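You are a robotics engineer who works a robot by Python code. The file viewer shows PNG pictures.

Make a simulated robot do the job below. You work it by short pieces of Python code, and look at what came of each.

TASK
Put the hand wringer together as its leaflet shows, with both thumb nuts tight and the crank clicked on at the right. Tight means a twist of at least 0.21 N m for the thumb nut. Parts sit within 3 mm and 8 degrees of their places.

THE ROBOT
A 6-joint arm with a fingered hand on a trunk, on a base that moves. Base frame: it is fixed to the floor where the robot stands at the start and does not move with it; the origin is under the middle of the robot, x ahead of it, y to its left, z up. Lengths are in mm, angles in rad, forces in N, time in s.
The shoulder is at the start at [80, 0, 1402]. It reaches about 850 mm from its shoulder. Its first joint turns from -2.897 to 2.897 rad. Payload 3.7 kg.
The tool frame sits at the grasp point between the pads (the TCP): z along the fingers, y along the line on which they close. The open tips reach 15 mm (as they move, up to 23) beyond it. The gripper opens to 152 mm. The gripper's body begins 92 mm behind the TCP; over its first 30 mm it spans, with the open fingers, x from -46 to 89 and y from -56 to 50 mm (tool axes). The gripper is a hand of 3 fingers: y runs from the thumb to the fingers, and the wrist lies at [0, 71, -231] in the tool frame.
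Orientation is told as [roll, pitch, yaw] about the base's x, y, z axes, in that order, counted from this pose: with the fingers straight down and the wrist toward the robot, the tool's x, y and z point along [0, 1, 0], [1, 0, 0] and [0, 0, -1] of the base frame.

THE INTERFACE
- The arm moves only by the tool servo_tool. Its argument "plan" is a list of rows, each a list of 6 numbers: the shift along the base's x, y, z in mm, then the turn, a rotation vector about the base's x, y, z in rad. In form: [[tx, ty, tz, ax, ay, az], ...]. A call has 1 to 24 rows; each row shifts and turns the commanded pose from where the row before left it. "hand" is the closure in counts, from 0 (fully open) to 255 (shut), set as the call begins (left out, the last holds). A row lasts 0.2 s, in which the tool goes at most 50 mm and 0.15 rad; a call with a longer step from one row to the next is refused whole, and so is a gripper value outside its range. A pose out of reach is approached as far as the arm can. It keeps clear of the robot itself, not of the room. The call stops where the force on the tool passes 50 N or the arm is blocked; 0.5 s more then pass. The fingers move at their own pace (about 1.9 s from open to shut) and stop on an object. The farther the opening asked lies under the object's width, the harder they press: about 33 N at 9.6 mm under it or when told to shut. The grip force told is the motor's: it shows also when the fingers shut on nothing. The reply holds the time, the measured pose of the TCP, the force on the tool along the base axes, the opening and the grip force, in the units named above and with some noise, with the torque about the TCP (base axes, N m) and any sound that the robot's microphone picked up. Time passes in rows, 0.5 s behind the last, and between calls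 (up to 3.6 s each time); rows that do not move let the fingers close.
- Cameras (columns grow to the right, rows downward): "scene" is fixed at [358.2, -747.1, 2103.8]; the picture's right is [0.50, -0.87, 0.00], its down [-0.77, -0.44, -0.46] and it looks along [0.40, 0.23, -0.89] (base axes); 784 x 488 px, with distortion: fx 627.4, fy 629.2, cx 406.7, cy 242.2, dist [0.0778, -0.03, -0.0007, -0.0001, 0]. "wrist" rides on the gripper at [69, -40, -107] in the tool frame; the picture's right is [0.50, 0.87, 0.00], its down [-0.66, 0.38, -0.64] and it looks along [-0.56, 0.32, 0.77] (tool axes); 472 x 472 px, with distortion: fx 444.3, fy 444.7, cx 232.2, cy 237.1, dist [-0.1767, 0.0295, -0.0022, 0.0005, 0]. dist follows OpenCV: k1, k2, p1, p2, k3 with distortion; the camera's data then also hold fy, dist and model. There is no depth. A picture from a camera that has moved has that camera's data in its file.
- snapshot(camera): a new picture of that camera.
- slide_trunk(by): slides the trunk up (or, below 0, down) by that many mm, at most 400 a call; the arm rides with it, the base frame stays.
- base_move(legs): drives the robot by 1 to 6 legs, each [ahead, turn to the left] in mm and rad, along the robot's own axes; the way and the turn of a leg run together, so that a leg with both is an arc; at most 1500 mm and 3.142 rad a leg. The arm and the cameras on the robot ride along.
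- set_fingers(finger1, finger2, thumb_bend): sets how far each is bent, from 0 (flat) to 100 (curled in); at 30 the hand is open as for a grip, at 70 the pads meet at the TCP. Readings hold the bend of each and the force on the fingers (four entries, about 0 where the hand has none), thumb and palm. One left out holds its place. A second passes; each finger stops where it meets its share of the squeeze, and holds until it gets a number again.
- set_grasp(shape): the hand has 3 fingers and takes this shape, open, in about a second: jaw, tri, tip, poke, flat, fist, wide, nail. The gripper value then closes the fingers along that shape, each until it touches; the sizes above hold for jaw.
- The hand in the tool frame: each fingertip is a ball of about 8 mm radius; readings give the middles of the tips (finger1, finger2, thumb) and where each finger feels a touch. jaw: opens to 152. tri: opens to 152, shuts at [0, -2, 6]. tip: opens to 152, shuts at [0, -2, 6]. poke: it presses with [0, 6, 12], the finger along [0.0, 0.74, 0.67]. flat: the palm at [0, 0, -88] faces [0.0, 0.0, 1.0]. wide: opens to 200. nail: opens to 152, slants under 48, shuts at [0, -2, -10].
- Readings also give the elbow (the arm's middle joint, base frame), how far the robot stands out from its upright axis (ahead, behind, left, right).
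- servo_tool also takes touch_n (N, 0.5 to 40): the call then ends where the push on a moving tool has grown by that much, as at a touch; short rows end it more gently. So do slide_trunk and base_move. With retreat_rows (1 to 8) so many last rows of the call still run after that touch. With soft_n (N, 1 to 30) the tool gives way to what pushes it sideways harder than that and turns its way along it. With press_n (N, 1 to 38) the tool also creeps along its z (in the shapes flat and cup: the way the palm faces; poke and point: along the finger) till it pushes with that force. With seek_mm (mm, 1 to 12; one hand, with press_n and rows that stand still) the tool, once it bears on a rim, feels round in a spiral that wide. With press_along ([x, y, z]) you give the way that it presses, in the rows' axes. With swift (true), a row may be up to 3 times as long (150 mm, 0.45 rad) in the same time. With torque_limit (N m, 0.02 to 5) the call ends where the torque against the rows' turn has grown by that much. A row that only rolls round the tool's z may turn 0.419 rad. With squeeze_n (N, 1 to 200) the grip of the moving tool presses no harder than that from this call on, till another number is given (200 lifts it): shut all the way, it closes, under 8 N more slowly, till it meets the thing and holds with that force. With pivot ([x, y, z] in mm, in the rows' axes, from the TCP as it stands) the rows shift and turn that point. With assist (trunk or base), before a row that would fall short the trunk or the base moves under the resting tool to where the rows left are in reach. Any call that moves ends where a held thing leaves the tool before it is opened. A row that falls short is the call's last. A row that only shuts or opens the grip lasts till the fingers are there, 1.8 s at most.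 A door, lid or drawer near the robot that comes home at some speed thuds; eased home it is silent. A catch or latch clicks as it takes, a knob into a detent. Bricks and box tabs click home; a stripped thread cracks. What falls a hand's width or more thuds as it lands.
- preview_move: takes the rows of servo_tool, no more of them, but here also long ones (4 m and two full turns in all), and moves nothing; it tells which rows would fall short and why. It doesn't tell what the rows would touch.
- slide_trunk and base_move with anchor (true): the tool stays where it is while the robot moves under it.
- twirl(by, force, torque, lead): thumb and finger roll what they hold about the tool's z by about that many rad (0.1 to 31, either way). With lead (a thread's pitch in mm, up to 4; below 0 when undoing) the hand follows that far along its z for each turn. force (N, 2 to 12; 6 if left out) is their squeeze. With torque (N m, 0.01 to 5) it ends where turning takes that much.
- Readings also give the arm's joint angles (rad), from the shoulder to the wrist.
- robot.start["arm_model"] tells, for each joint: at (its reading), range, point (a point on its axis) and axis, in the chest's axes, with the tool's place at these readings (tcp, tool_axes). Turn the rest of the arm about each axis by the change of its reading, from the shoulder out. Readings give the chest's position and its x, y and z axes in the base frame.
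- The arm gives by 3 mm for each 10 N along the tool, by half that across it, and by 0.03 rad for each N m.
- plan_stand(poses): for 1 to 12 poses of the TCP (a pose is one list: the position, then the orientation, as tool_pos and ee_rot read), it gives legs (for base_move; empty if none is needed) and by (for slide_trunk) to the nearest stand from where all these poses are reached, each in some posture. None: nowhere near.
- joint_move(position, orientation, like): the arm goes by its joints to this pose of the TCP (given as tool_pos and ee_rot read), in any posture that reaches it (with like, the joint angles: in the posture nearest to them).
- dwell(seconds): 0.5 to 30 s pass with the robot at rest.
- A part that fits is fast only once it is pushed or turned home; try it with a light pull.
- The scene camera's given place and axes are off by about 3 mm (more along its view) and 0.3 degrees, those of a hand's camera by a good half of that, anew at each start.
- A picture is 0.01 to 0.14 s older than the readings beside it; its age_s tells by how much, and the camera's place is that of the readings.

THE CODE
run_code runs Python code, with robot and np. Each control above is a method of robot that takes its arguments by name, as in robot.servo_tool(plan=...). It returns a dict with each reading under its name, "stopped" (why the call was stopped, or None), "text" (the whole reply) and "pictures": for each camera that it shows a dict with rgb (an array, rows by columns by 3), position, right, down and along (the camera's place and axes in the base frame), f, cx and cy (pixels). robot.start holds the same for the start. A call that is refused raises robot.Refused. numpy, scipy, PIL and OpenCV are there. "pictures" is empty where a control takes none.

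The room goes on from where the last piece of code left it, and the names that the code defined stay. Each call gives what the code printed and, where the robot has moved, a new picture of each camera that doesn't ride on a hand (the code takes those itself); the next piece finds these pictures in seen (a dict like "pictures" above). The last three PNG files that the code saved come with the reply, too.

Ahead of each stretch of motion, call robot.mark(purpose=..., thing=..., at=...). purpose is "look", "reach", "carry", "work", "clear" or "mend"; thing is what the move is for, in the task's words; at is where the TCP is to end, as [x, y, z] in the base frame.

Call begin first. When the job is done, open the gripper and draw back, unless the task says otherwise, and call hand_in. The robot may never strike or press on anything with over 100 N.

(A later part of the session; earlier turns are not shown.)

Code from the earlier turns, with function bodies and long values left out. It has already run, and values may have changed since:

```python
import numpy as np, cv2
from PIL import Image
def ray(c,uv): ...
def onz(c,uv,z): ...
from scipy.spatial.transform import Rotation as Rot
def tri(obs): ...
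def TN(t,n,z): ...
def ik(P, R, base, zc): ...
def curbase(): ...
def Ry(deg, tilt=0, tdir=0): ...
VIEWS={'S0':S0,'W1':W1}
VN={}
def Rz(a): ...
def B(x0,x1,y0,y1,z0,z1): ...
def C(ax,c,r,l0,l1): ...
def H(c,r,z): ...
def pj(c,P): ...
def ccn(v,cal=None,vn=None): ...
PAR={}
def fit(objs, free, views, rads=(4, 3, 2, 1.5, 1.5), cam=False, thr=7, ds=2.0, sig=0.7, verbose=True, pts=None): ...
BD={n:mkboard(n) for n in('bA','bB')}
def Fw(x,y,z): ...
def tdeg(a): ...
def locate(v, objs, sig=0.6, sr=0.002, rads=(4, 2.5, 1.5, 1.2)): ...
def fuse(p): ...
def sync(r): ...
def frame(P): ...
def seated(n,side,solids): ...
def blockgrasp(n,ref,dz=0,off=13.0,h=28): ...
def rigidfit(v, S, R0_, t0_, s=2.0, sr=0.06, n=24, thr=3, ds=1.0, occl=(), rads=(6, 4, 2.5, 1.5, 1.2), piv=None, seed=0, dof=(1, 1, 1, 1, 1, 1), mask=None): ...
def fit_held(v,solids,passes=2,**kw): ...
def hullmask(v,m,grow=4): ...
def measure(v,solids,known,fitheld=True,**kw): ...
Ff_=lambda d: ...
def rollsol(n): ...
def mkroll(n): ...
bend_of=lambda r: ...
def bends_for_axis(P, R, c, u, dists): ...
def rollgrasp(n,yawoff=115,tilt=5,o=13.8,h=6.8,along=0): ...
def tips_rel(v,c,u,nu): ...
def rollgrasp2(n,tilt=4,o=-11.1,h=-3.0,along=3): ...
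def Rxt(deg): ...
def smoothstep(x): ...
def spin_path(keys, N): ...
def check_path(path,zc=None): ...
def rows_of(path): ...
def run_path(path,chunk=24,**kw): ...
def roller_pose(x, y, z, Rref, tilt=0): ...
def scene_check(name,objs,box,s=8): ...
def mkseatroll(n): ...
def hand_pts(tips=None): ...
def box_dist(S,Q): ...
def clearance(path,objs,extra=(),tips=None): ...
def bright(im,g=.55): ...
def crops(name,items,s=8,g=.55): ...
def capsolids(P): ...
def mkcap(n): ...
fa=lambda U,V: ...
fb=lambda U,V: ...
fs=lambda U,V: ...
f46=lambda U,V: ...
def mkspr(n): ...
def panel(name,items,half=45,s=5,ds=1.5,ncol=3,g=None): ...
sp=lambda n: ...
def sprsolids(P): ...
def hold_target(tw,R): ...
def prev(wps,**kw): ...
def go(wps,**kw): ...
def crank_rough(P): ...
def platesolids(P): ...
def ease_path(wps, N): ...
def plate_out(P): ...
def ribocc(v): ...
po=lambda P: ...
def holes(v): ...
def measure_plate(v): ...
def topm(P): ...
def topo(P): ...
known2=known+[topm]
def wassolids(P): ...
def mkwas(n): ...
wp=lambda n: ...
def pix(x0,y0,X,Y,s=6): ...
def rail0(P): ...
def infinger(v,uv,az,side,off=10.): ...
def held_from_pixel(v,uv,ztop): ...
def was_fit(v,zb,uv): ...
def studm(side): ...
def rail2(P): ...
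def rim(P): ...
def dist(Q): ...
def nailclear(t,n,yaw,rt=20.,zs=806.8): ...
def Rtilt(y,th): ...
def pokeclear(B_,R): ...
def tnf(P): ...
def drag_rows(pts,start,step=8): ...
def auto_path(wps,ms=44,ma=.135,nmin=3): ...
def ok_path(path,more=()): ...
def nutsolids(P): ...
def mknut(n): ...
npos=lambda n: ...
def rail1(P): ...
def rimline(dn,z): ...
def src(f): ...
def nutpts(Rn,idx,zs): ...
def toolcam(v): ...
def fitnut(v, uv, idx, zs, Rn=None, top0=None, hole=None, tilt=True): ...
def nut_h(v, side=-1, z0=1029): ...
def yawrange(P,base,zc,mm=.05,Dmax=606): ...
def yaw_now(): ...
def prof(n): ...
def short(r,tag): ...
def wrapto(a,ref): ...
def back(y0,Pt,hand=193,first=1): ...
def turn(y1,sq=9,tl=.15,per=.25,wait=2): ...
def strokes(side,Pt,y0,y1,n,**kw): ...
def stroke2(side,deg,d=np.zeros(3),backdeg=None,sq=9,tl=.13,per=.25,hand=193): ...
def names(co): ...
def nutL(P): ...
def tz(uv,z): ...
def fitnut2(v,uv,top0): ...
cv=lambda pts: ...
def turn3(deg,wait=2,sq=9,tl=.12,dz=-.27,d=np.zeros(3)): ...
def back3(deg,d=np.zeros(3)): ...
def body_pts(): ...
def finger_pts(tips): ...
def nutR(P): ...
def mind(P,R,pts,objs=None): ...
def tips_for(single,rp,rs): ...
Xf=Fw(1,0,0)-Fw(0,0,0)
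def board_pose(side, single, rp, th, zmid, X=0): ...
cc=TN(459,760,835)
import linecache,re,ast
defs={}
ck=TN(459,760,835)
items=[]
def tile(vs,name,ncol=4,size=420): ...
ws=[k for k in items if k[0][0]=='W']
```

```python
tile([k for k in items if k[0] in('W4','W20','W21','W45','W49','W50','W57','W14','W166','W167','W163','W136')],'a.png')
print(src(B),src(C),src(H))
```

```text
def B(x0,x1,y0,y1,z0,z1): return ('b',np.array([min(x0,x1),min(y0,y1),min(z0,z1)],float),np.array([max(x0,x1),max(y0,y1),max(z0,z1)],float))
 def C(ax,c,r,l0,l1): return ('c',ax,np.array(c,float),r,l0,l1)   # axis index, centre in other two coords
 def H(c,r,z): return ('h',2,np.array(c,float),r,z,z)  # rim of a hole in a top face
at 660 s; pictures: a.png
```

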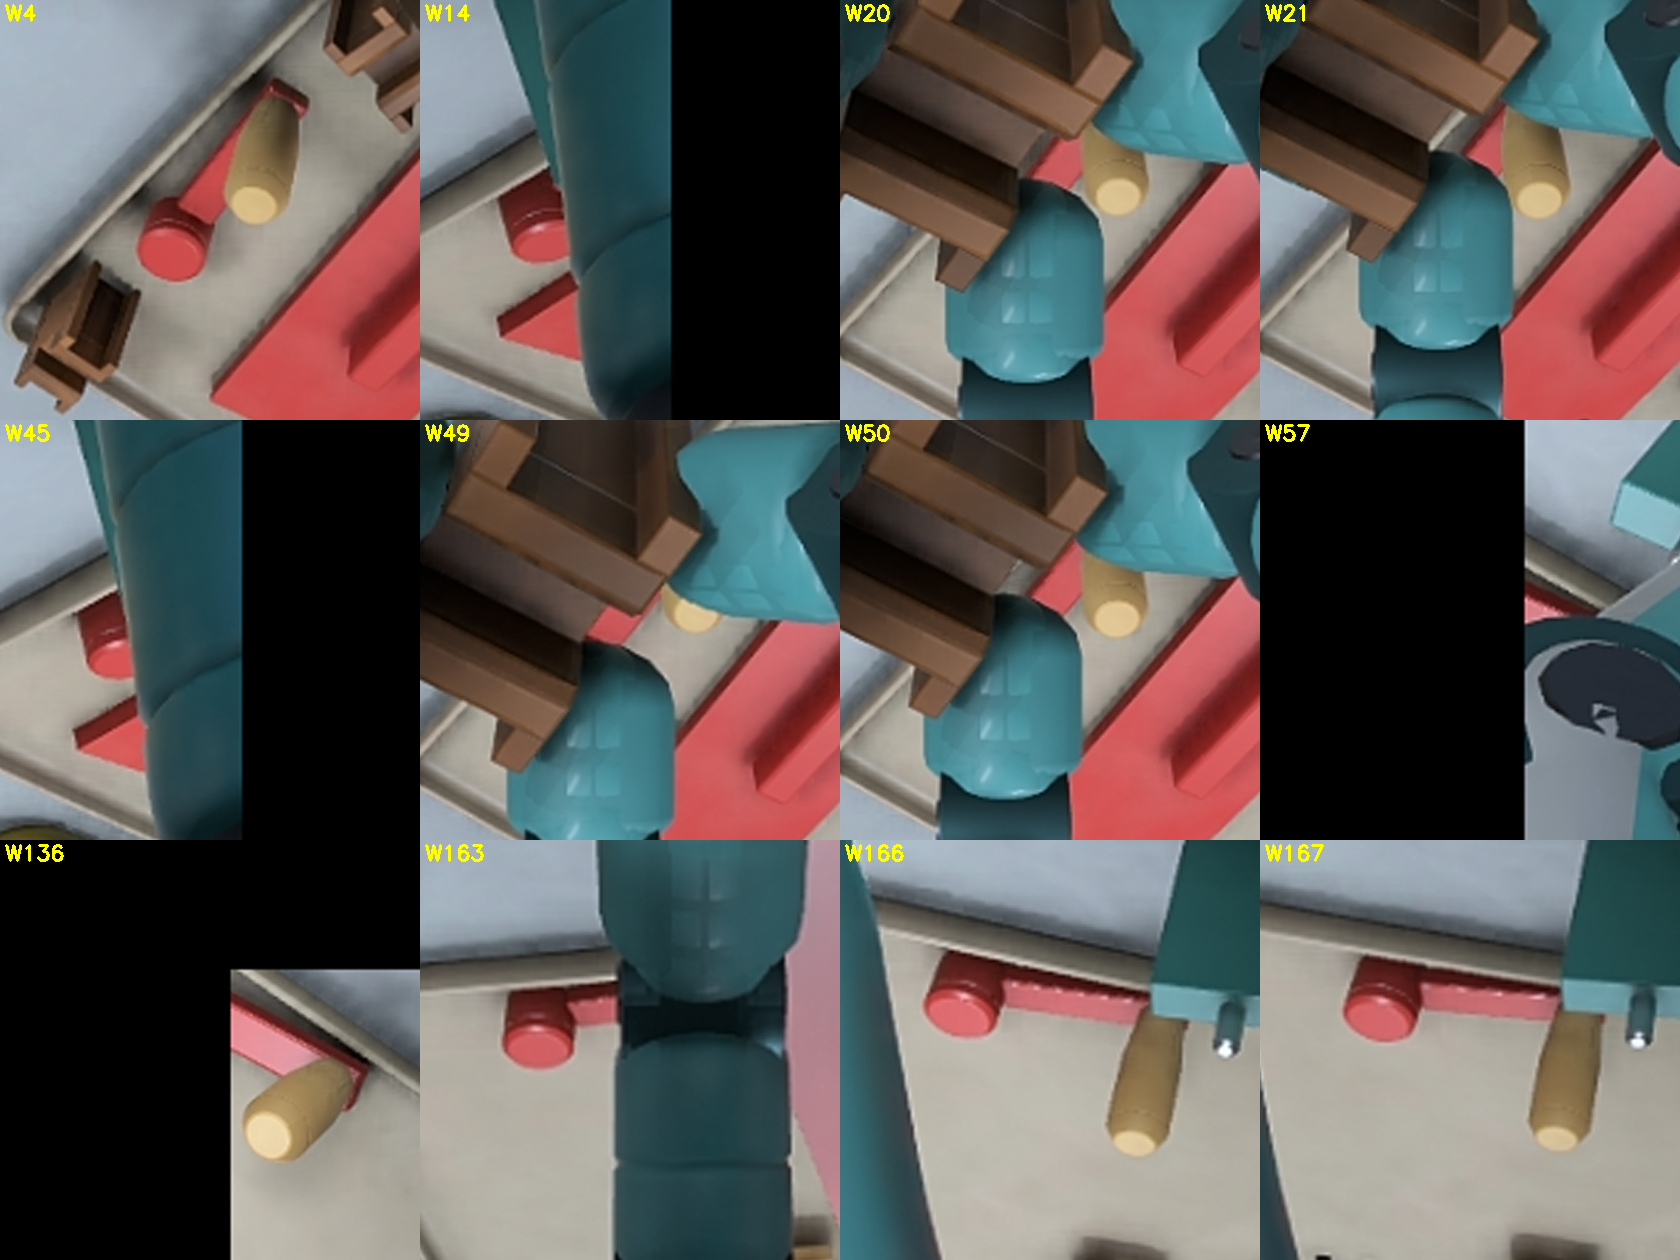

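```python
IT={k[0]:k for k in items}
def tuv(v,X,Y,size=420):
    _,u,dd_=IT[v]; f=444 if v[0]=='W' else 628; hw=75*f/dd_; return np.array([u[0]+(X%size-size/2)*hw*2/size,u[1]+(Y%size-size/2)*hw*2/size])
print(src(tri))
def trian(obs_):
    A=np.zeros((3,3)); bb=np.zeros(3); rays=[]
    for v,uv in obs_:
        c=ccn(v); d=ray(c,[uv])[0]; d/=np.linalg.norm(d); M=np.eye(3)-np.outer(d,d); A+=M; bb+=M@c['position']; rays.append((c['position'],M))
    X=np.linalg.solve(A,bb); print(tnf(X).round(1),[round(np.linalg.norm(M@(X-o)),1) for o,M in rays]); return X
hub0=trian([('W5',tuv('W5',1430,713)),('W4',tuv('W4',171,252)),('W14',tuv('W14',541,239)),('W19',tuv('W19',610,1101))])
han0=trian([('W4',tuv('W4',254,203)),('W86',tuv('W86',161,767)),('W64',tuv('W64',1113,724)),('W17',tuv('W17',1039,1101)),('W20',tuv('W20',1117,196))])
hub1=trian([('W166',tuv('W166',962,1016)),('W163',tuv('W163',538,1049)),('S10',tuv('S10',1495,982))])
han1=trian([('W166',tuv('W166',1137,1142)),('W136',tuv('W136',267,1137)),('S10',tuv('S10',1437,1095))])
print(np.linalg.norm((hub0-han0)[:2]),np.linalg.norm((hub1-han1)[:2]))
```

```text
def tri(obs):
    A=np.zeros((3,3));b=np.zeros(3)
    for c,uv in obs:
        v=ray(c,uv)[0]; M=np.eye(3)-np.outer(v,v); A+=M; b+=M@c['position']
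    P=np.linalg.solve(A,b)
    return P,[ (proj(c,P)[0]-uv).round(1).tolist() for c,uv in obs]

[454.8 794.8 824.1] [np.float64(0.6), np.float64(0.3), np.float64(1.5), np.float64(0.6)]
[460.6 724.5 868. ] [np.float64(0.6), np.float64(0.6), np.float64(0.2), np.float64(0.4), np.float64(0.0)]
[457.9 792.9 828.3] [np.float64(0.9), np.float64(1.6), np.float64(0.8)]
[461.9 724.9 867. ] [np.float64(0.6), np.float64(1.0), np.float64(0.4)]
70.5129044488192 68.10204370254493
at 660 s; pictures: none, as the robot has not moved
```

```python
def cranksolids(P):
    L=P['cL']
    return [C(2,(0,0),P['cr'],0,P['chh']),B(P['cr']-2,L+P['ce'],-P['caw'],P['caw'],P['ca0'],P['ca1']),
            C(2,(L,0),P['chr'],P['ch1'],P['ch2']),C(2,(L,0),P['chr2'],P['ch3']-.3,P['ch3'])]
def mkcrank(n):
    def m(P): return cranksolids(P),Rz(P[n+'a']),np.array([P[n+'x'],P[n+'y'],P['zt']])
    return m
CK={n:mkcrank(n) for n in('k0','k1')}
a0=np.arctan2(*(han0-hub0)[1::-1]); a1_=np.arctan2(*(han1-hub1)[1::-1])
PAR.update(cL=70.3,cr=12.6,chh=18.,ce=7.5,caw=7.2,ca0=0.5,ca1=7.5,chr=11.,ch1=38.,ch2=55.,chr2=7.3,ch3=61.,k0x=hub0[0],k0y=hub0[1],k0a=a0,k1x=hub1[0],k1y=hub1[1],k1a=a1_)
vs0=['W4','W5','W6','W86','W87','W89','W64','W76','W78']
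for v in vs0: 
    if v not in VN: print('no VN',v)
panel('a.png',[(v,(hub0+han0)/2*[1,1,0]+[0,0,830],[CK['k0']]) for v in ['W4','W5','W86','W87','W64','W14']],half=80,s=3.5,ncol=3)
```

```text
no VN W89
at 660 s; pictures: a.png
```

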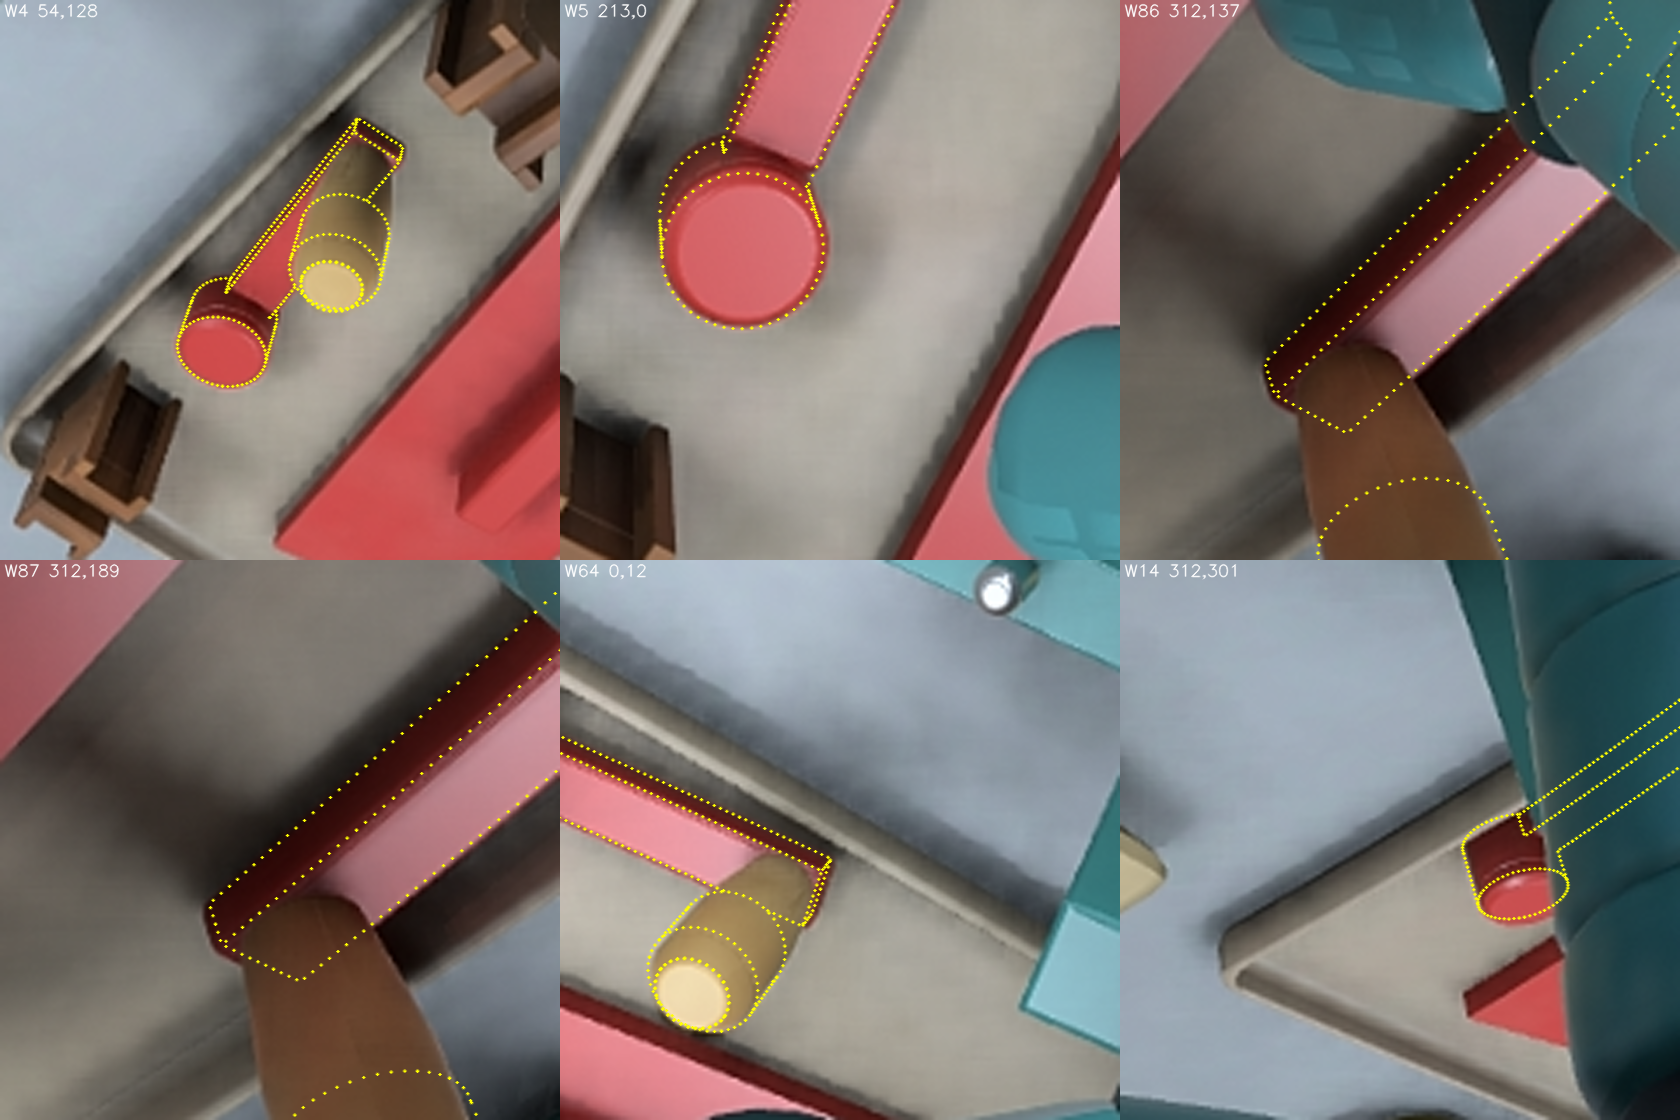

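```python
fit([(CK['k0'],None)],dict(cL=2,cr=1,chh=3,ce=2,caw=1,ca0=.5,ca1=2,chr=1,chr2=1,ch3=2,k0x=1,k0y=1,k0a=.02),['W4','W5','W6','W86','W87','W64','W76','W78','W14'],rads=(3,2,1.5,1.5),ds=1.2)
for v in ['W166','W167','W163','W136']:
    if v not in VN: locate(v,known2)
fit([(CK['k1'],None)],dict(k1x=2,k1y=2,k1a=.03),['W166','W167','W136','W91'],rads=(4,3,2,1.5),ds=1.2)
S,Rk,tk=CK['k1'](PAR); print(tnf(tk),tnf(tk+Rk@[PAR['cL'],0,0]),tdeg(PAR['k1a']))
panel('a.png',[(v,tk+Rk@[35,0,22],[CK['k1']]) for v in ['W166','W136','W91']]+[(v,tk+Rk@[35,0,22],[CK['k0']]) for v in ['W4','W5','W86']],half=80,s=3.5,ncol=3)
# blue tray corners from the scene camera, rim height by the two ends of a near corner
c=ccn('S10')
for nm,uv in dict(bl=(1027/2,450/2),fl=(980/2,712/2),fr=(1440/2,822/2),br=(1443/2,523/2)).items():
    print(nm,[tnf(np.ravel(onz(c,uv,z_))).round(0) for z_ in(840,860,880)])
tb=[v for v in VIEWS if v[0]=='W' and 0<pj(ccn(v),TN(880,700,850)[None])[0][0]<472 and 0<pj(ccn(v),TN(880,700,850)[None])[0][1]<472 and (TN(880,700,850)-ccn(v)['position'])@ccn(v)['along']>100]; print(tb)
```

```text
n 2117 median|r| 0.28 cL=69.5(0.1) cr=12.8(0.0) chh=19.5(0.2) ce=8.5(0.1) caw=7.1(0.0) ca0=0.3(0.1) ca1=7.8(0.1) chr=10.5(0.0) chr2=7.0(0.0) ch3=61.9(0.0) k0x=893.8(0.1) k0y=-195.4(0.1) k0a=-2.7563(0.0008)
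locate W163 1226 0.44 [ 0.0311  0.0879 -0.694  -0.0008 -0.0022  0.0038]
n 803 median|r| 0.3 k1x=895.3(0.1) k1y=-197.3(0.1) k1a=-2.7507(0.0016)
[457.4 794.6 806.8] [463.3 725.3 806.8] -175.10325827442333
bl [array([915., 844., 840.]), array([913., 833., 860.]), array([912., 821., 880.])]
fl [array([909., 530., 840.]), array([907., 524., 860.]), array([906., 517., 880.])]
fr [array([1359.,  519.,  840.]), array([1350.,  513.,  860.]), array([1342.,  506.,  880.])]
br [array([1367.,  849.,  840.]), array([1358.,  837.,  860.]), array([1349.,  825.,  880.])]
['W2', 'W13', 'W14', 'W15', 'W45']
at 660 s; pictures: a.png
```

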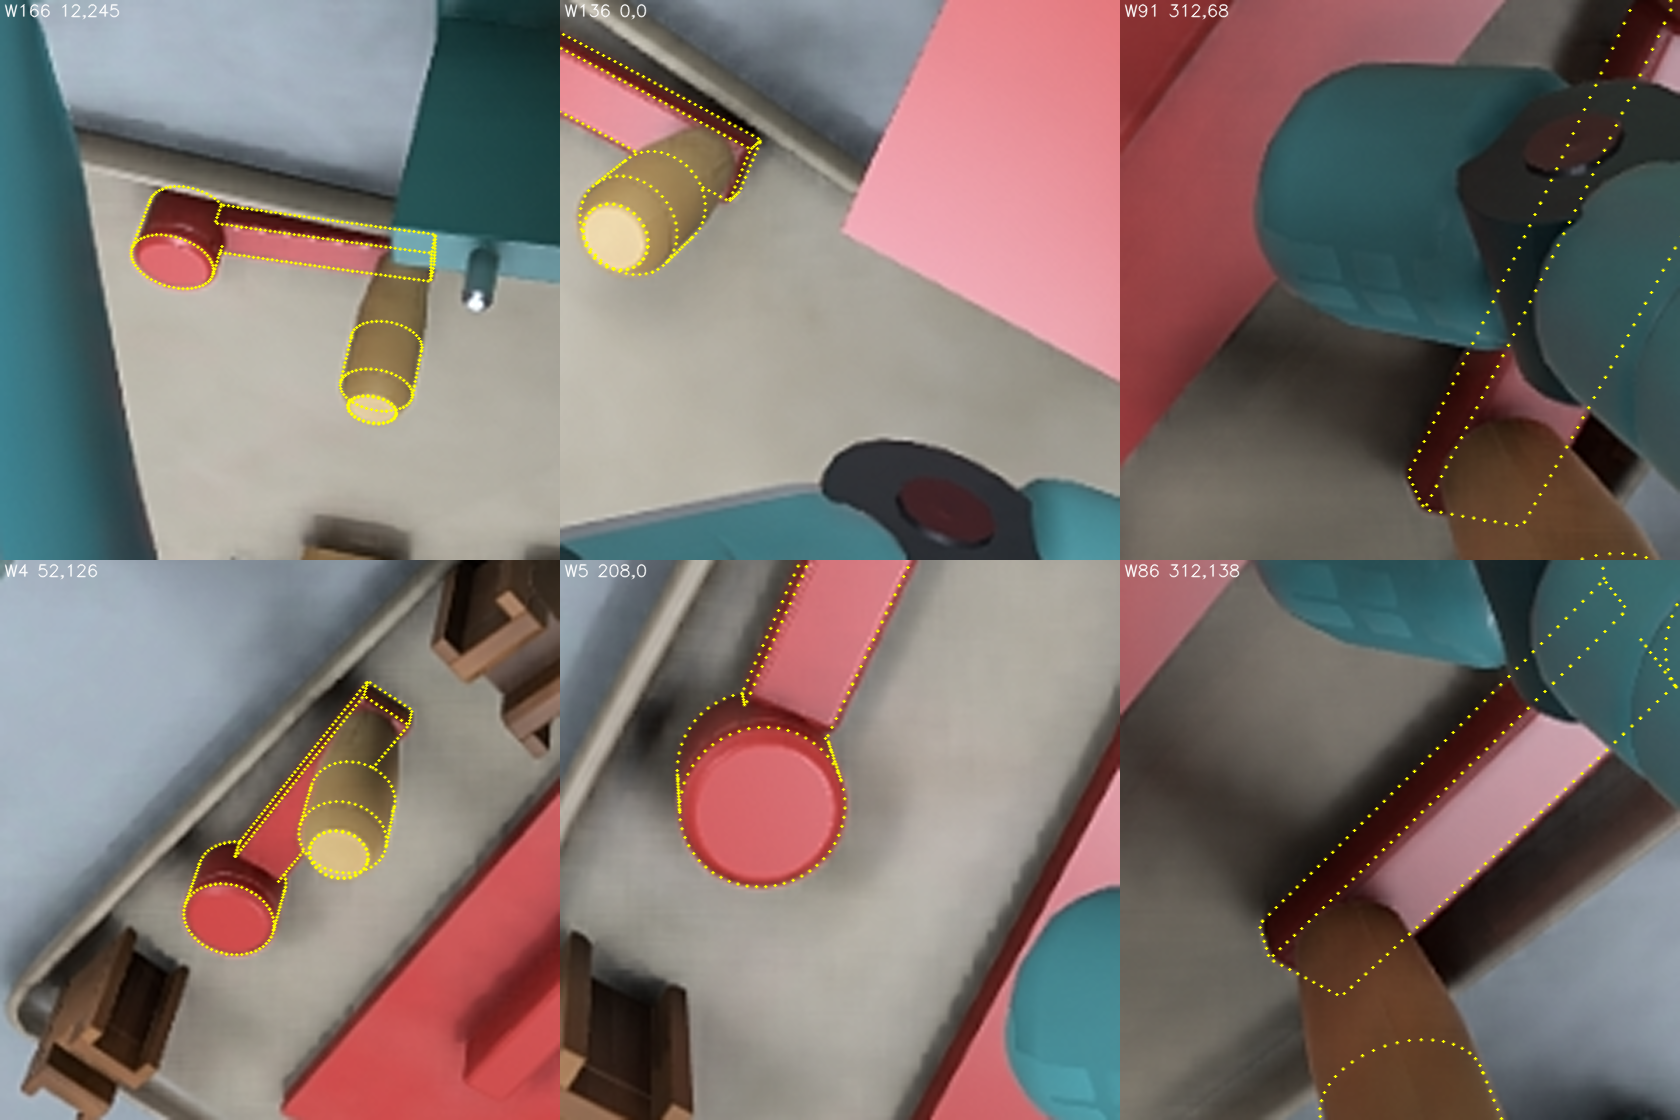

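```python
im=np.hstack([cv2.resize(VIEWS[k]['rgb'],None,fx=1.8,fy=1.8,interpolation=cv2.INTER_CUBIC) for k in ['W2','W14']])
Image.fromarray(im).save('a.png')
Image.fromarray(cv2.resize(VIEWS['S10']['rgb'][200:420,470:740],None,fx=5,fy=5,interpolation=cv2.INTER_CUBIC)).save('b.png')
Image.fromarray(cv2.resize(VIEWS['W160']['rgb'][0:200,330:472],None,fx=5,fy=5,interpolation=cv2.INTER_CUBIC)).save('c.png')
```

```text
at 660 s; pictures: a.png, b.png, c.png
```

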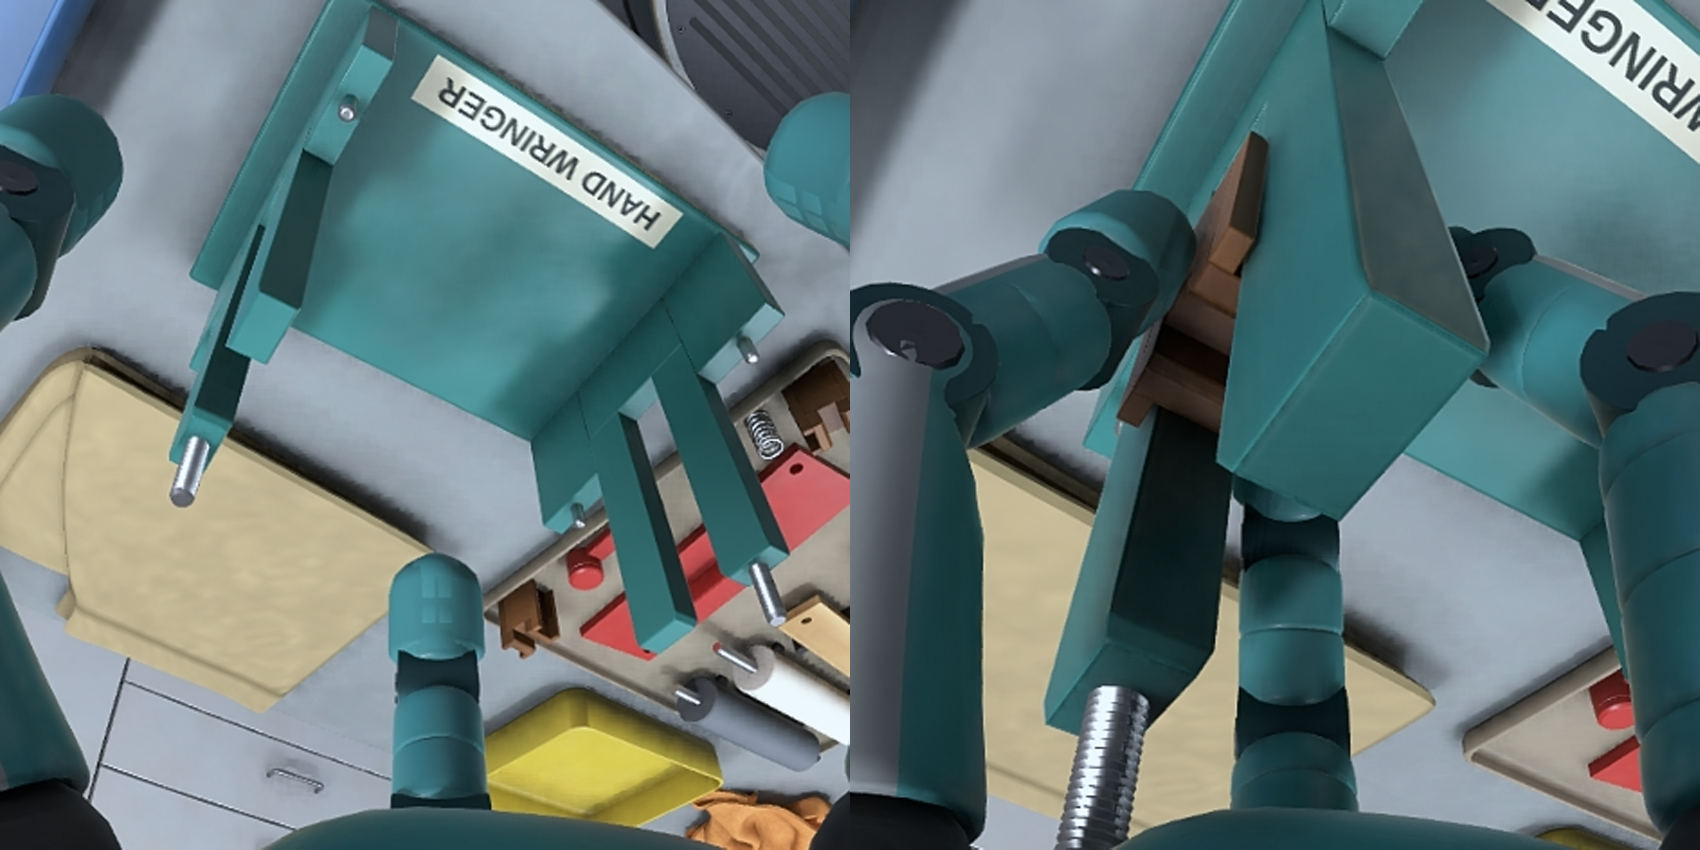

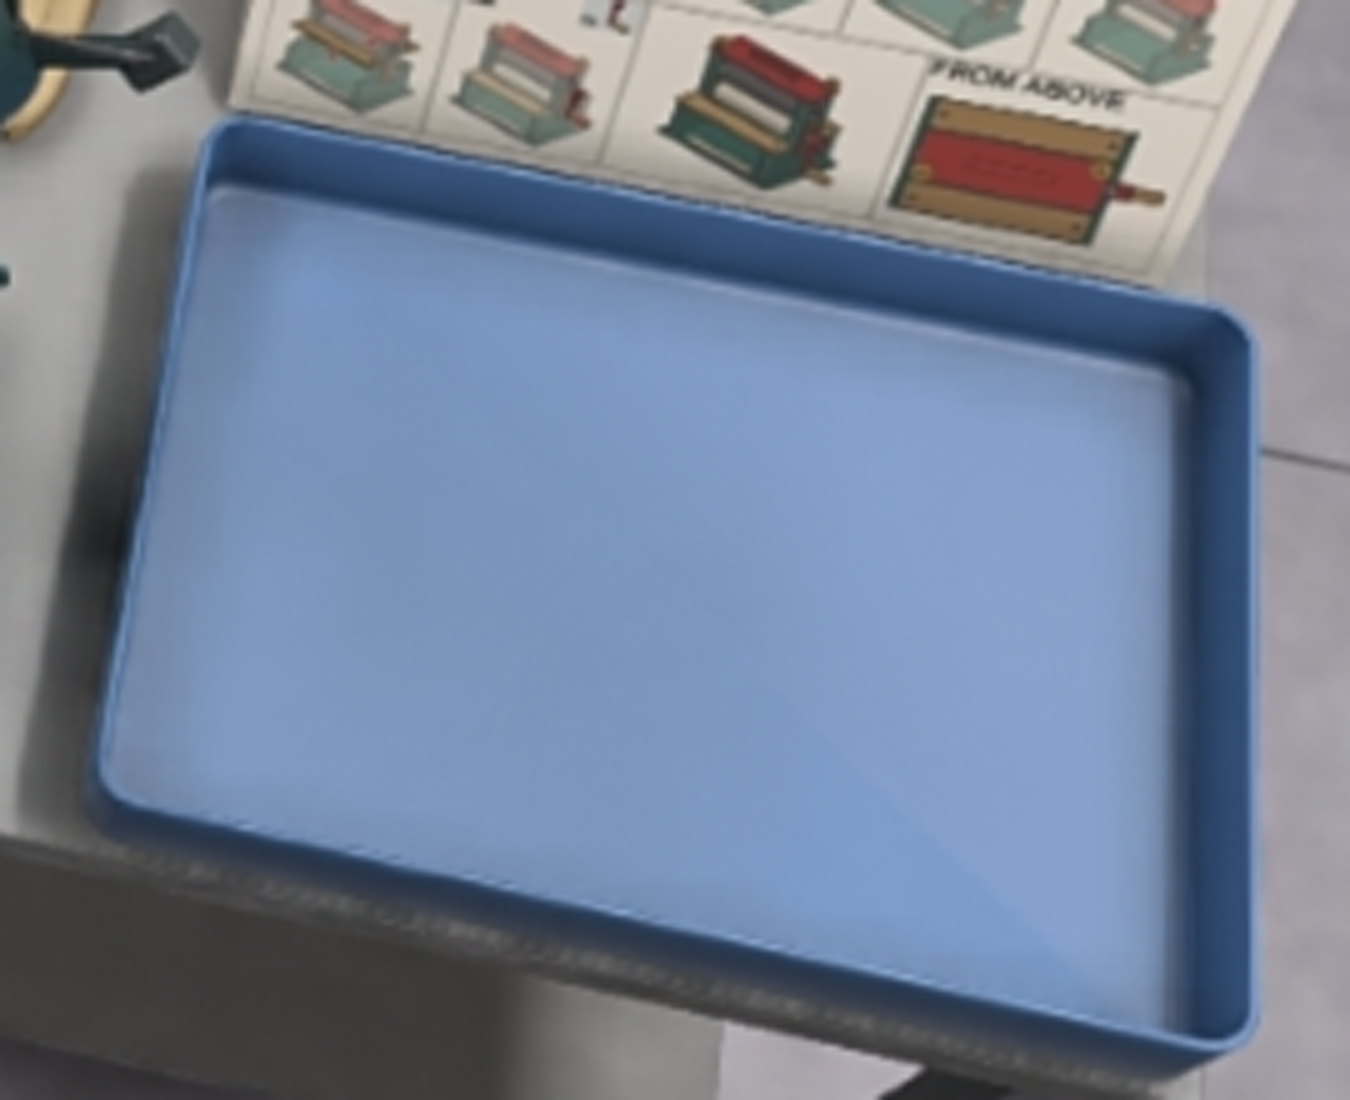

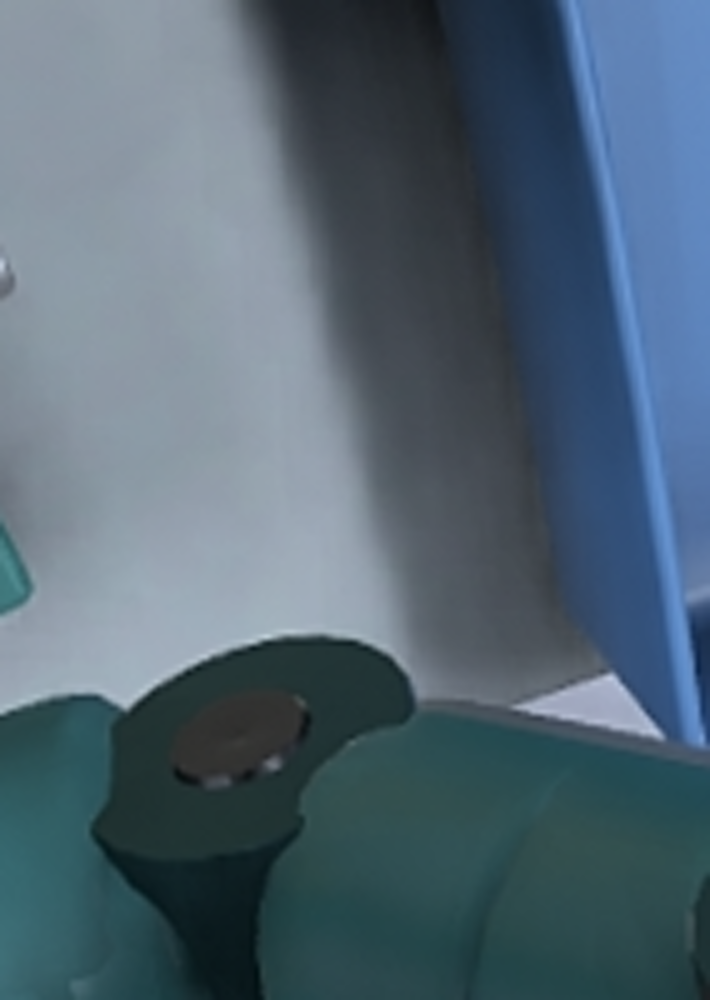

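```python
c=ccn('W160')
for X,Y in [(450,30),(520,380),(560,590)]: print('foot',tnf(np.ravel(onz(c,pix(330,0,X,Y,5),805))).round(0))
for X,Y in [(568,10),(625,300),(685,700)]: print('top',[tnf(np.ravel(onz(c,pix(330,0,X,Y,5),z_))).round(0) for z_ in(850,860,870,880)])
c=ccn('S10')
for X,Y in [(205,160),(155,450),(103,750)]: print('scene top',[tnf(np.ravel(onz(c,pix(470,200,X,Y,5),z_))).round(0) for z_ in(850,860,870,880)])
```

```text
foot [906. 637. 805.]
foot [905. 576. 805.]
foot [904. 535. 805.]
top [array([910., 650., 850.]), array([907., 653., 860.]), array([903., 657., 870.]), array([900., 660., 880.])]
top [array([910., 606., 850.]), array([906., 611., 860.]), array([903., 616., 870.]), array([900., 621., 880.])]
top [array([909., 535., 850.]), array([906., 542., 860.]), array([902., 550., 870.]), array([899., 557., 880.])]
scene top [array([910., 821., 850.]), array([909., 815., 860.]), array([908., 809., 870.]), array([908., 804., 880.])]
scene top [array([908., 676., 850.]), array([908., 672., 860.]), array([907., 667., 870.]), array([906., 663., 880.])]
scene top [array([906., 540., 850.]), array([906., 537., 860.]), array([905., 534., 870.]), array([904., 530., 880.])]
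at 660 s; pictures: none, as the robot has not moved
```

```python
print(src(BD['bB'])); print([ (k,v[-1][1]) for k,v in defs.items() if 'board' in k and k!='board_pose'])
PAR.update(bBx=PAR['bBx']+3.0,bBy=PAR['bBy']+0.5,bBa=PAR['bBa']-0.04)
for v in ['W155','W156','W157']: locate(v,[rail1,rail2])
panel('a.png',[(v,TN(160,650,826),[BD['bB'],BD['bA'],rail1,rail2]) for v in ['W163','W164','W155']],half=140,s=2,ncol=3)
b,zc=curbase()
for tt,nn,zz in [(165,645,830),(165,645,860),(250,630,865),(330,610,890),(400,595,915),(470,585,925),(550,575,925),(620,570,925),(672,572,925)]:
    s=''
    for th in (0,12,24,36,48):
        o=[k for k in ik(TN(tt,nn,zz),Ry(3,th,0),b,zc) if k[0][5]<0]
        s+=' | OUT' if not o else ' | m%.2f D%d q2 %.2f q7 %.1f'%(o[0][1],o[0][3],o[0][0][1],o[0][0][6])
    print((tt,nn,zz),s)
```

```text
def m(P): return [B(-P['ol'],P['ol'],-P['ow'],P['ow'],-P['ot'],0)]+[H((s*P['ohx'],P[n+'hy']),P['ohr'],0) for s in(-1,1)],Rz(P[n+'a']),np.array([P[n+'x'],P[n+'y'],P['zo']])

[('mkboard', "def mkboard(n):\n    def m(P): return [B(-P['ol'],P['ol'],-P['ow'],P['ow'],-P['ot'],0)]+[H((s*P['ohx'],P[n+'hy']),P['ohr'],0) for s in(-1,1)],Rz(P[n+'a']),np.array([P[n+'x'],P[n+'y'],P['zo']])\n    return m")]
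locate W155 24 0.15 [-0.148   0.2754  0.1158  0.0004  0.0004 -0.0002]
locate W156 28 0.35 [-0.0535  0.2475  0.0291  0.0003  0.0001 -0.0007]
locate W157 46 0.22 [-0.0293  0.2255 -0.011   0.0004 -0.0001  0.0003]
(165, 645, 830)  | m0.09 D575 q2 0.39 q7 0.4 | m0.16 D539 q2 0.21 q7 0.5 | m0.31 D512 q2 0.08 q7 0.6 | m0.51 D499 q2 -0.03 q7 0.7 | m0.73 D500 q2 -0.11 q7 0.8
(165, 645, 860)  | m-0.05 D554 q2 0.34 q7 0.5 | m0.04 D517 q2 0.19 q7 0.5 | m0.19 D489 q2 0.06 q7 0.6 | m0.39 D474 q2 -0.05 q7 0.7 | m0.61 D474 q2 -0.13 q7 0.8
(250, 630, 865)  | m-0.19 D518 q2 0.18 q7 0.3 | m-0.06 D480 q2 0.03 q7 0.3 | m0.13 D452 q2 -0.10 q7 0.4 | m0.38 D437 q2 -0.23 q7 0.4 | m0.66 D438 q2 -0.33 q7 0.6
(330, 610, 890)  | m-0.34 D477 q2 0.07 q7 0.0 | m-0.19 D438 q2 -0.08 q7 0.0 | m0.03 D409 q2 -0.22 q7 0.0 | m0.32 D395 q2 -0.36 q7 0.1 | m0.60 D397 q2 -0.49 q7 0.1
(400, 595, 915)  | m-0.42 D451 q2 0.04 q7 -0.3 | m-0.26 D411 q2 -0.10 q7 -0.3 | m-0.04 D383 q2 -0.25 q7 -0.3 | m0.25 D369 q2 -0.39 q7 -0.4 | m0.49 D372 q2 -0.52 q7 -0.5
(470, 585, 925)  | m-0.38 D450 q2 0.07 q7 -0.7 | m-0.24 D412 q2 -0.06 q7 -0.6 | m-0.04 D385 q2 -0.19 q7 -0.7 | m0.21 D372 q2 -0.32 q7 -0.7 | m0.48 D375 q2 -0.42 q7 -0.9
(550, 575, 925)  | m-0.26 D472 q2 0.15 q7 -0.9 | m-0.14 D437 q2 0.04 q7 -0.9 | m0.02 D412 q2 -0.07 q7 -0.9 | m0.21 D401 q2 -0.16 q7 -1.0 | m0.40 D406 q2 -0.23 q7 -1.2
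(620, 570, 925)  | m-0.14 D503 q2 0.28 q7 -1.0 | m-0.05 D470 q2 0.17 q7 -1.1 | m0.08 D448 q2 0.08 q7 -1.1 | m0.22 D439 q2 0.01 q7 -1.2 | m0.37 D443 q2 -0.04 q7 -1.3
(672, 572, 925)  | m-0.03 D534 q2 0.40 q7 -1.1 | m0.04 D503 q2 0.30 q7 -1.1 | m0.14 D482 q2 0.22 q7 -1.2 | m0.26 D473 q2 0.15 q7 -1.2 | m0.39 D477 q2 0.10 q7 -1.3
at 660 s; pictures: a.png
```

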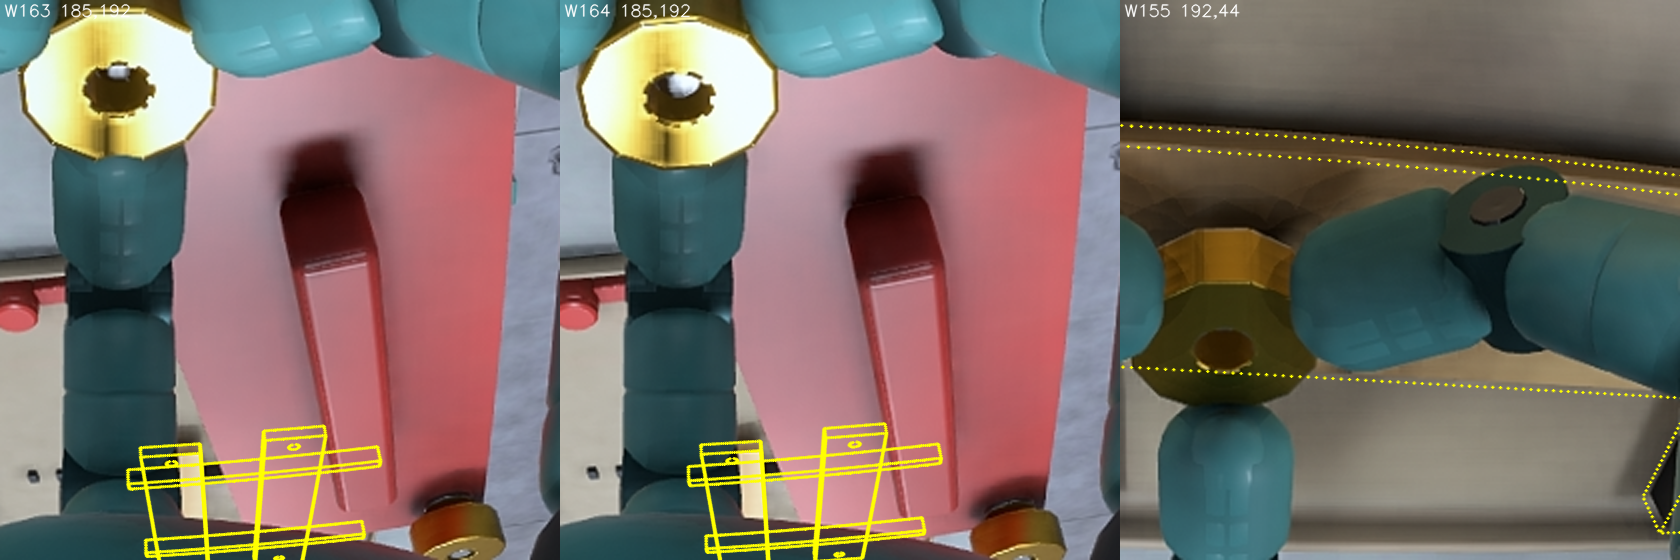

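```python
def mg(P,R,z=None):
    o=[k for k in ik(P,R,b,z or zc) if k[0][5]<0]
    return 'OUT' if not o else 'm%.2f D%d q2 %.2f q6 %.2f q7 %.2f'%(o[0][1],o[0][3],o[0][0][1],o[0][0][5],o[0][0][6])
for X,Y,zz in [(0,-70,900),(0,-75,930),(0,-90,980),(0,-100,1030),(0,-100,1060),(30,-100,1060),(-50,-90,1060)]:
    print((X,Y,zz),' | '.join(mg(Fw(X,Y,zz),Rot.from_rotvec(np.radians(th)*Xf).as_matrix()@Ry(yaw)) for yaw,th in((-234.2,13),(-234.2,17),(-234.2,24),(-224,17))))
print()
for yaw in(-60,-75): print([mg(TN(165,650,z_),Ry(yaw)) for z_ in(829,880)])
print([mg(TN(165,738,z_),Ry(-3),zz) for z_ in(829,870) for zz in(1400,1420,1440)])
```

```text
(0, -70, 900) m0.11 D475 q2 0.05 q6 -0.88 q7 2.89 | m0.18 D477 q2 0.04 q6 -0.86 q7 2.82 | m0.33 D484 q2 0.02 q6 -0.84 q7 2.68 | m0.45 D482 q2 0.05 q6 -0.92 q7 2.55
(0, -75, 930) m0.08 D452 q2 0.04 q6 -1.00 q7 2.92 | m0.13 D454 q2 0.03 q6 -0.97 q7 2.87 | m0.25 D460 q2 0.01 q6 -0.94 q7 2.75 | m0.38 D459 q2 0.04 q6 -1.02 q7 2.62
(0, -90, 980) m0.05 D414 q2 0.05 q6 -1.19 q7 2.95 | m0.09 D416 q2 0.04 q6 -1.16 q7 2.92 | m0.16 D422 q2 0.02 q6 -1.12 q7 2.84 | m0.31 D422 q2 0.05 q6 -1.20 q7 2.70
(0, -100, 1030) m0.01 D381 q2 0.09 q6 -1.38 q7 2.99 | m0.03 D382 q2 0.08 q6 -1.35 q7 2.98 | m0.07 D388 q2 0.05 q6 -1.29 q7 2.93 | m0.22 D388 q2 0.09 q6 -1.38 q7 2.78
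(0, -100, 1060) m-0.03 D364 q2 0.14 q6 -1.49 q7 3.04 | m-0.02 D365 q2 0.12 q6 -1.45 q7 3.03 | m0.01 D370 q2 0.09 q6 -1.39 q7 3.00 | m0.16 D371 q2 0.13 q6 -1.47 q7 2.84
(30, -100, 1060) m-0.01 D389 q2 0.21 q6 -1.46 q7 3.01 | m0.00 D390 q2 0.20 q6 -1.43 q7 3.00 | m0.03 D394 q2 0.17 q6 -1.37 q7 2.97 | m0.18 D396 q2 0.21 q6 -1.45 q7 2.82
(-50, -90, 1060) m-0.10 D326 q2 0.02 q6 -1.50 q7 3.11 | m-0.09 D327 q2 -0.01 q6 -1.45 q7 3.09 | m-0.05 D332 q2 -0.04 q6 -1.38 q7 3.05 | m0.10 D333 q2 0.00 q6 -1.47 q7 2.91

['m0.47 D540 q2 0.19 q6 -1.53 q7 1.32', 'm0.31 D502 q2 0.15 q6 -1.70 q7 1.45']
['m0.62 D528 q2 0.13 q6 -1.38 q7 1.53', 'm0.47 D489 q2 0.09 q6 -1.54 q7 1.66']
['m0.02 D591 q2 0.66 q6 -1.99 q7 0.46', 'm0.17 D603 q2 0.73 q6 -1.83 q7 0.41', 'OUT', 'm-0.18 D568 q2 0.60 q6 -2.18 q7 0.53', 'm-0.09 D579 q2 0.62 q6 -2.10 q7 0.50', 'm0.02 D590 q2 0.65 q6 -1.99 q7 0.46']
at 660 s; pictures: none, as the robot has not moved
```

```python
def bluem(P):
    Rt_=np.c_[TN(1,0,0)-TN(0,0,0),TN(0,1,0)-TN(0,0,0),[0,0,1]]
    return [B(904,912,518,838,803,860),B(904,1360,516,524,803,860),B(904,1360,832,840,803,860),B(904,1360,516,840,803,808),B(-300,1400,505,1200,780,803.5)],Rt_,TN(0,0,0)
S,Rk,tk=CK['k1'](PAR)
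# crank frame: x hub->handle, z toward the handle's end
Rput=np.c_[[0,0,-1.],np.cross(Xf,[0,0,-1.]),Xf]; tput=Fw(132.5,0.5,901.3)
def crank_grip(roll,lu,lw,h=14.):
    # roll: turn of the finger triad (0: finger1 opposite the arm); lu, lw: lean of the hand toward u and w
    u=np.array([-1.,0,0]); a=np.array([0,0,1.]); w=np.cross(a,u)
    ang=np.radians(roll-60); y=np.cos(ang)*u+np.sin(ang)*w; z=-a; Rl=np.c_[np.cross(y,z),y,z]
    Rl=Rot.from_rotvec(np.radians(lu)*np.cross(a,u)+np.radians(lw)*np.cross(a,w)).as_matrix()@Rl
    return np.array([0,0,h])-Rl@[0,0,6.3],Rl
def best(P,R,ts,ns):
    Bc=TN(ts,ns-80,0); bs=(Bc[0],Bc[1],b[2]); out=[]
    for z_ in range(1100,1480,10):
        o=[k for k in ik(P,R,bs,z_) if k[0][5]<0]
        if o and o[0][3]<598: out.append((o[0][1],z_,o[0][3],o[0][0][6],o[0][0][5]))
    return 'OUT' if not out else 'm%.2f z%d D%d q7 %.1f q6 %.2f'%max(out)
tipsK=[np.array([19.5*np.cos(np.radians(a_)),19.5*np.sin(np.radians(a_)),6.3]) for a_ in(30,150,270)]
for roll,lu,lw in [(0,9,0),(15,9,0),(15,9,9),(0,9,9)]:
    tl_,Rl=crank_grip(roll,lu,lw); Pp,Rp_=tk+Rk@tl_,Rk@Rl; Pq,Rq_=tput+Rput@tl_,Rput@Rl
    print('grip',roll,lu,lw,'ball h',[(tl_+Rl@t_)[2].round(1) for t_ in tipsK],'blue',mind(Pq,Rq_,body_pts()+finger_pts(tipsK),[bluem])[0].round(1),'wrist',tnf(Pq+Rq_@[0,71,-231]).round())
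    for ts in (343,600,700,780,850,950,1050): print('  ',ts,'pick',best(Pp,Rp_,ts,370),'| put',best(Pq,Rq_,ts,370),'| put n290',best(Pq,Rq_,ts,290))
```

```text
grip 0 9 0 ball h [np.float64(10.9), np.float64(15.5), np.float64(15.5)] blue 16.0 wrist [1045.  750.  974.]
   343 pick m-0.14 z1320 D594 q7 0.8 q6 -2.15 | put OUT | put n290 OUT
   600 pick m0.20 z1360 D596 q7 1.2 q6 -1.81 | put OUT | put n290 OUT
   700 pick m0.23 z1310 D595 q7 1.4 q6 -1.77 | put m-0.48 z1280 D597 q7 -1.8 q6 -2.48 | put n290 m-0.74 z1130 D595 q7 -1.5 q6 -2.75
   780 pick m0.23 z1230 D596 q7 1.6 q6 -1.78 | put m-0.32 z1350 D596 q7 -1.6 q6 -2.33 | put n290 m-0.53 z1240 D593 q7 -1.4 q6 -2.53
   850 pick OUT | put m-0.20 z1390 D596 q7 -1.5 q6 -2.21 | put n290 m-0.35 z1300 D596 q7 -1.3 q6 -2.35
   950 pick OUT | put m-0.06 z1420 D593 q7 -1.3 q6 -2.07 | put n290 m-0.18 z1340 D595 q7 -1.2 q6 -2.19
   1050 pick OUT | put m0.10 z1430 D593 q7 -1.1 q6 -1.91 | put n290 m-0.03 z1350 D594 q7 -1.0 q6 -2.04
grip 15 9 0 ball h [np.float64(11.1), np.float64(14.8), np.float64(16.2)] blue 6.3 wrist [1044.  738.  988.]
   343 pick m-0.26 z1300 D594 q7 0.5 q6 -2.27 | put OUT | put n290 OUT
   600 pick m0.01 z1330 D596 q7 1.0 q6 -2.00 | put m-0.62 z1140 D596 q7 -2.1 q6 -2.63 | put n290 OUT
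   700 pick m0.03 z1270 D595 q7 1.3 q6 -1.98 | put m-0.28 z1310 D597 q7 -2.0 q6 -2.29 | put n290 m-0.51 z1180 D596 q7 -1.7 q6 -2.52
   780 pick m-0.02 z1160 D597 q7 1.5 q6 -2.02 | put m-0.18 z1370 D592 q7 -1.8 q6 -2.19 | put n290 m-0.30 z1280 D596 q7 -1.7 q6 -2.30
   850 pick OUT | put m-0.05 z1410 D592 q7 -1.7 q6 -2.06 | put n290 m-0.16 z1330 D596 q7 -1.6 q6 -2.16
   950 pick OUT | put m0.10 z1440 D590 q7 -1.5 q6 -1.91 | put n290 m0.02 z1370 D596 q7 -1.4 q6 -1.99
   1050 pick OUT | put m0.26 z1450 D590 q7 -1.4 q6 -1.75 | put n290 m0.15 z1380 D595 q7 -1.3 q6 -1.85
grip 15 9 9 ball h [np.float64(10.3), np.float64(17.7), np.float64(14.0)] blue 6.4 wrist [1053.  702.  988.]
   343 pick m-0.15 z1330 D595 q7 0.6 q6 -2.15 | put OUT | put n290 OUT
   600 pick m-0.01 z1320 D594 q7 1.1 q6 -2.01 | put m-0.52 z1190 D596 q7 -1.9 q6 -2.53 | put n290 OUT
   700 pick m-0.04 z1240 D594 q7 1.4 q6 -2.04 | put m-0.26 z1330 D592 q7 -1.8 q6 -2.27 | put n290 m-0.35 z1240 D597 q7 -1.6 q6 -2.36
   780 pick OUT | put m-0.07 z1400 D594 q7 -1.8 q6 -2.07 | put n290 m-0.19 z1320 D594 q7 -1.6 q6 -2.19
   850 pick OUT | put m0.08 z1440 D595 q7 -1.7 q6 -1.93 | put n290 m-0.02 z1370 D596 q7 -1.5 q6 -2.03
   950 pick OUT | put m0.24 z1470 D593 q7 -1.5 q6 -1.76 | put n290 m0.11 z1400 D591 q7 -1.4 q6 -1.89
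   1050 pick OUT | put m0.37 z1470 D584 q7 -1.3 q6 -1.64 | put n290 m0.32 z1420 D596 q7 -1.2 q6 -1.68
grip 0 9 9 ball h [np.float64(11.0), np.float64(18.1), np.float64(12.9)] blue 16.3 wrist [1056.  713.  974.]
   343 pick m-0.02 z1350 D594 q7 0.8 q6 -2.03 | put OUT | put n290 OUT
   600 pick m0.23 z1360 D597 q7 1.3 q6 -1.78 | put m-0.72 z1150 D596 q7 -1.8 q6 -2.73 | put n290 OUT
   700 pick m0.20 z1290 D595 q7 1.5 q6 -1.81 | put m-0.40 z1310 D597 q7 -1.7 q6 -2.41 | put n290 m-0.57 z1200 D596 q7 -1.4 q6 -2.57
   780 pick m0.13 z1180 D597 q7 1.7 q6 -1.87 | put m-0.28 z1370 D591 q7 -1.5 q6 -2.29 | put n290 m-0.37 z1290 D595 q7 -1.3 q6 -2.38
   850 pick OUT | put m-0.15 z1410 D591 q7 -1.4 q6 -2.16 | put n290 m-0.22 z1340 D595 q7 -1.3 q6 -2.23
   950 pick OUT | put m0.08 z1450 D596 q7 -1.3 q6 -1.93 | put n290 m-0.03 z1380 D595 q7 -1.1 q6 -2.04
   1050 pick OUT | put m0.25 z1460 D594 q7 -1.1 q6 -1.76 | put n290 m0.13 z1390 D593 q7 -1.0 q6 -1.88
at 660 s; pictures: none, as the robot has not moved
```

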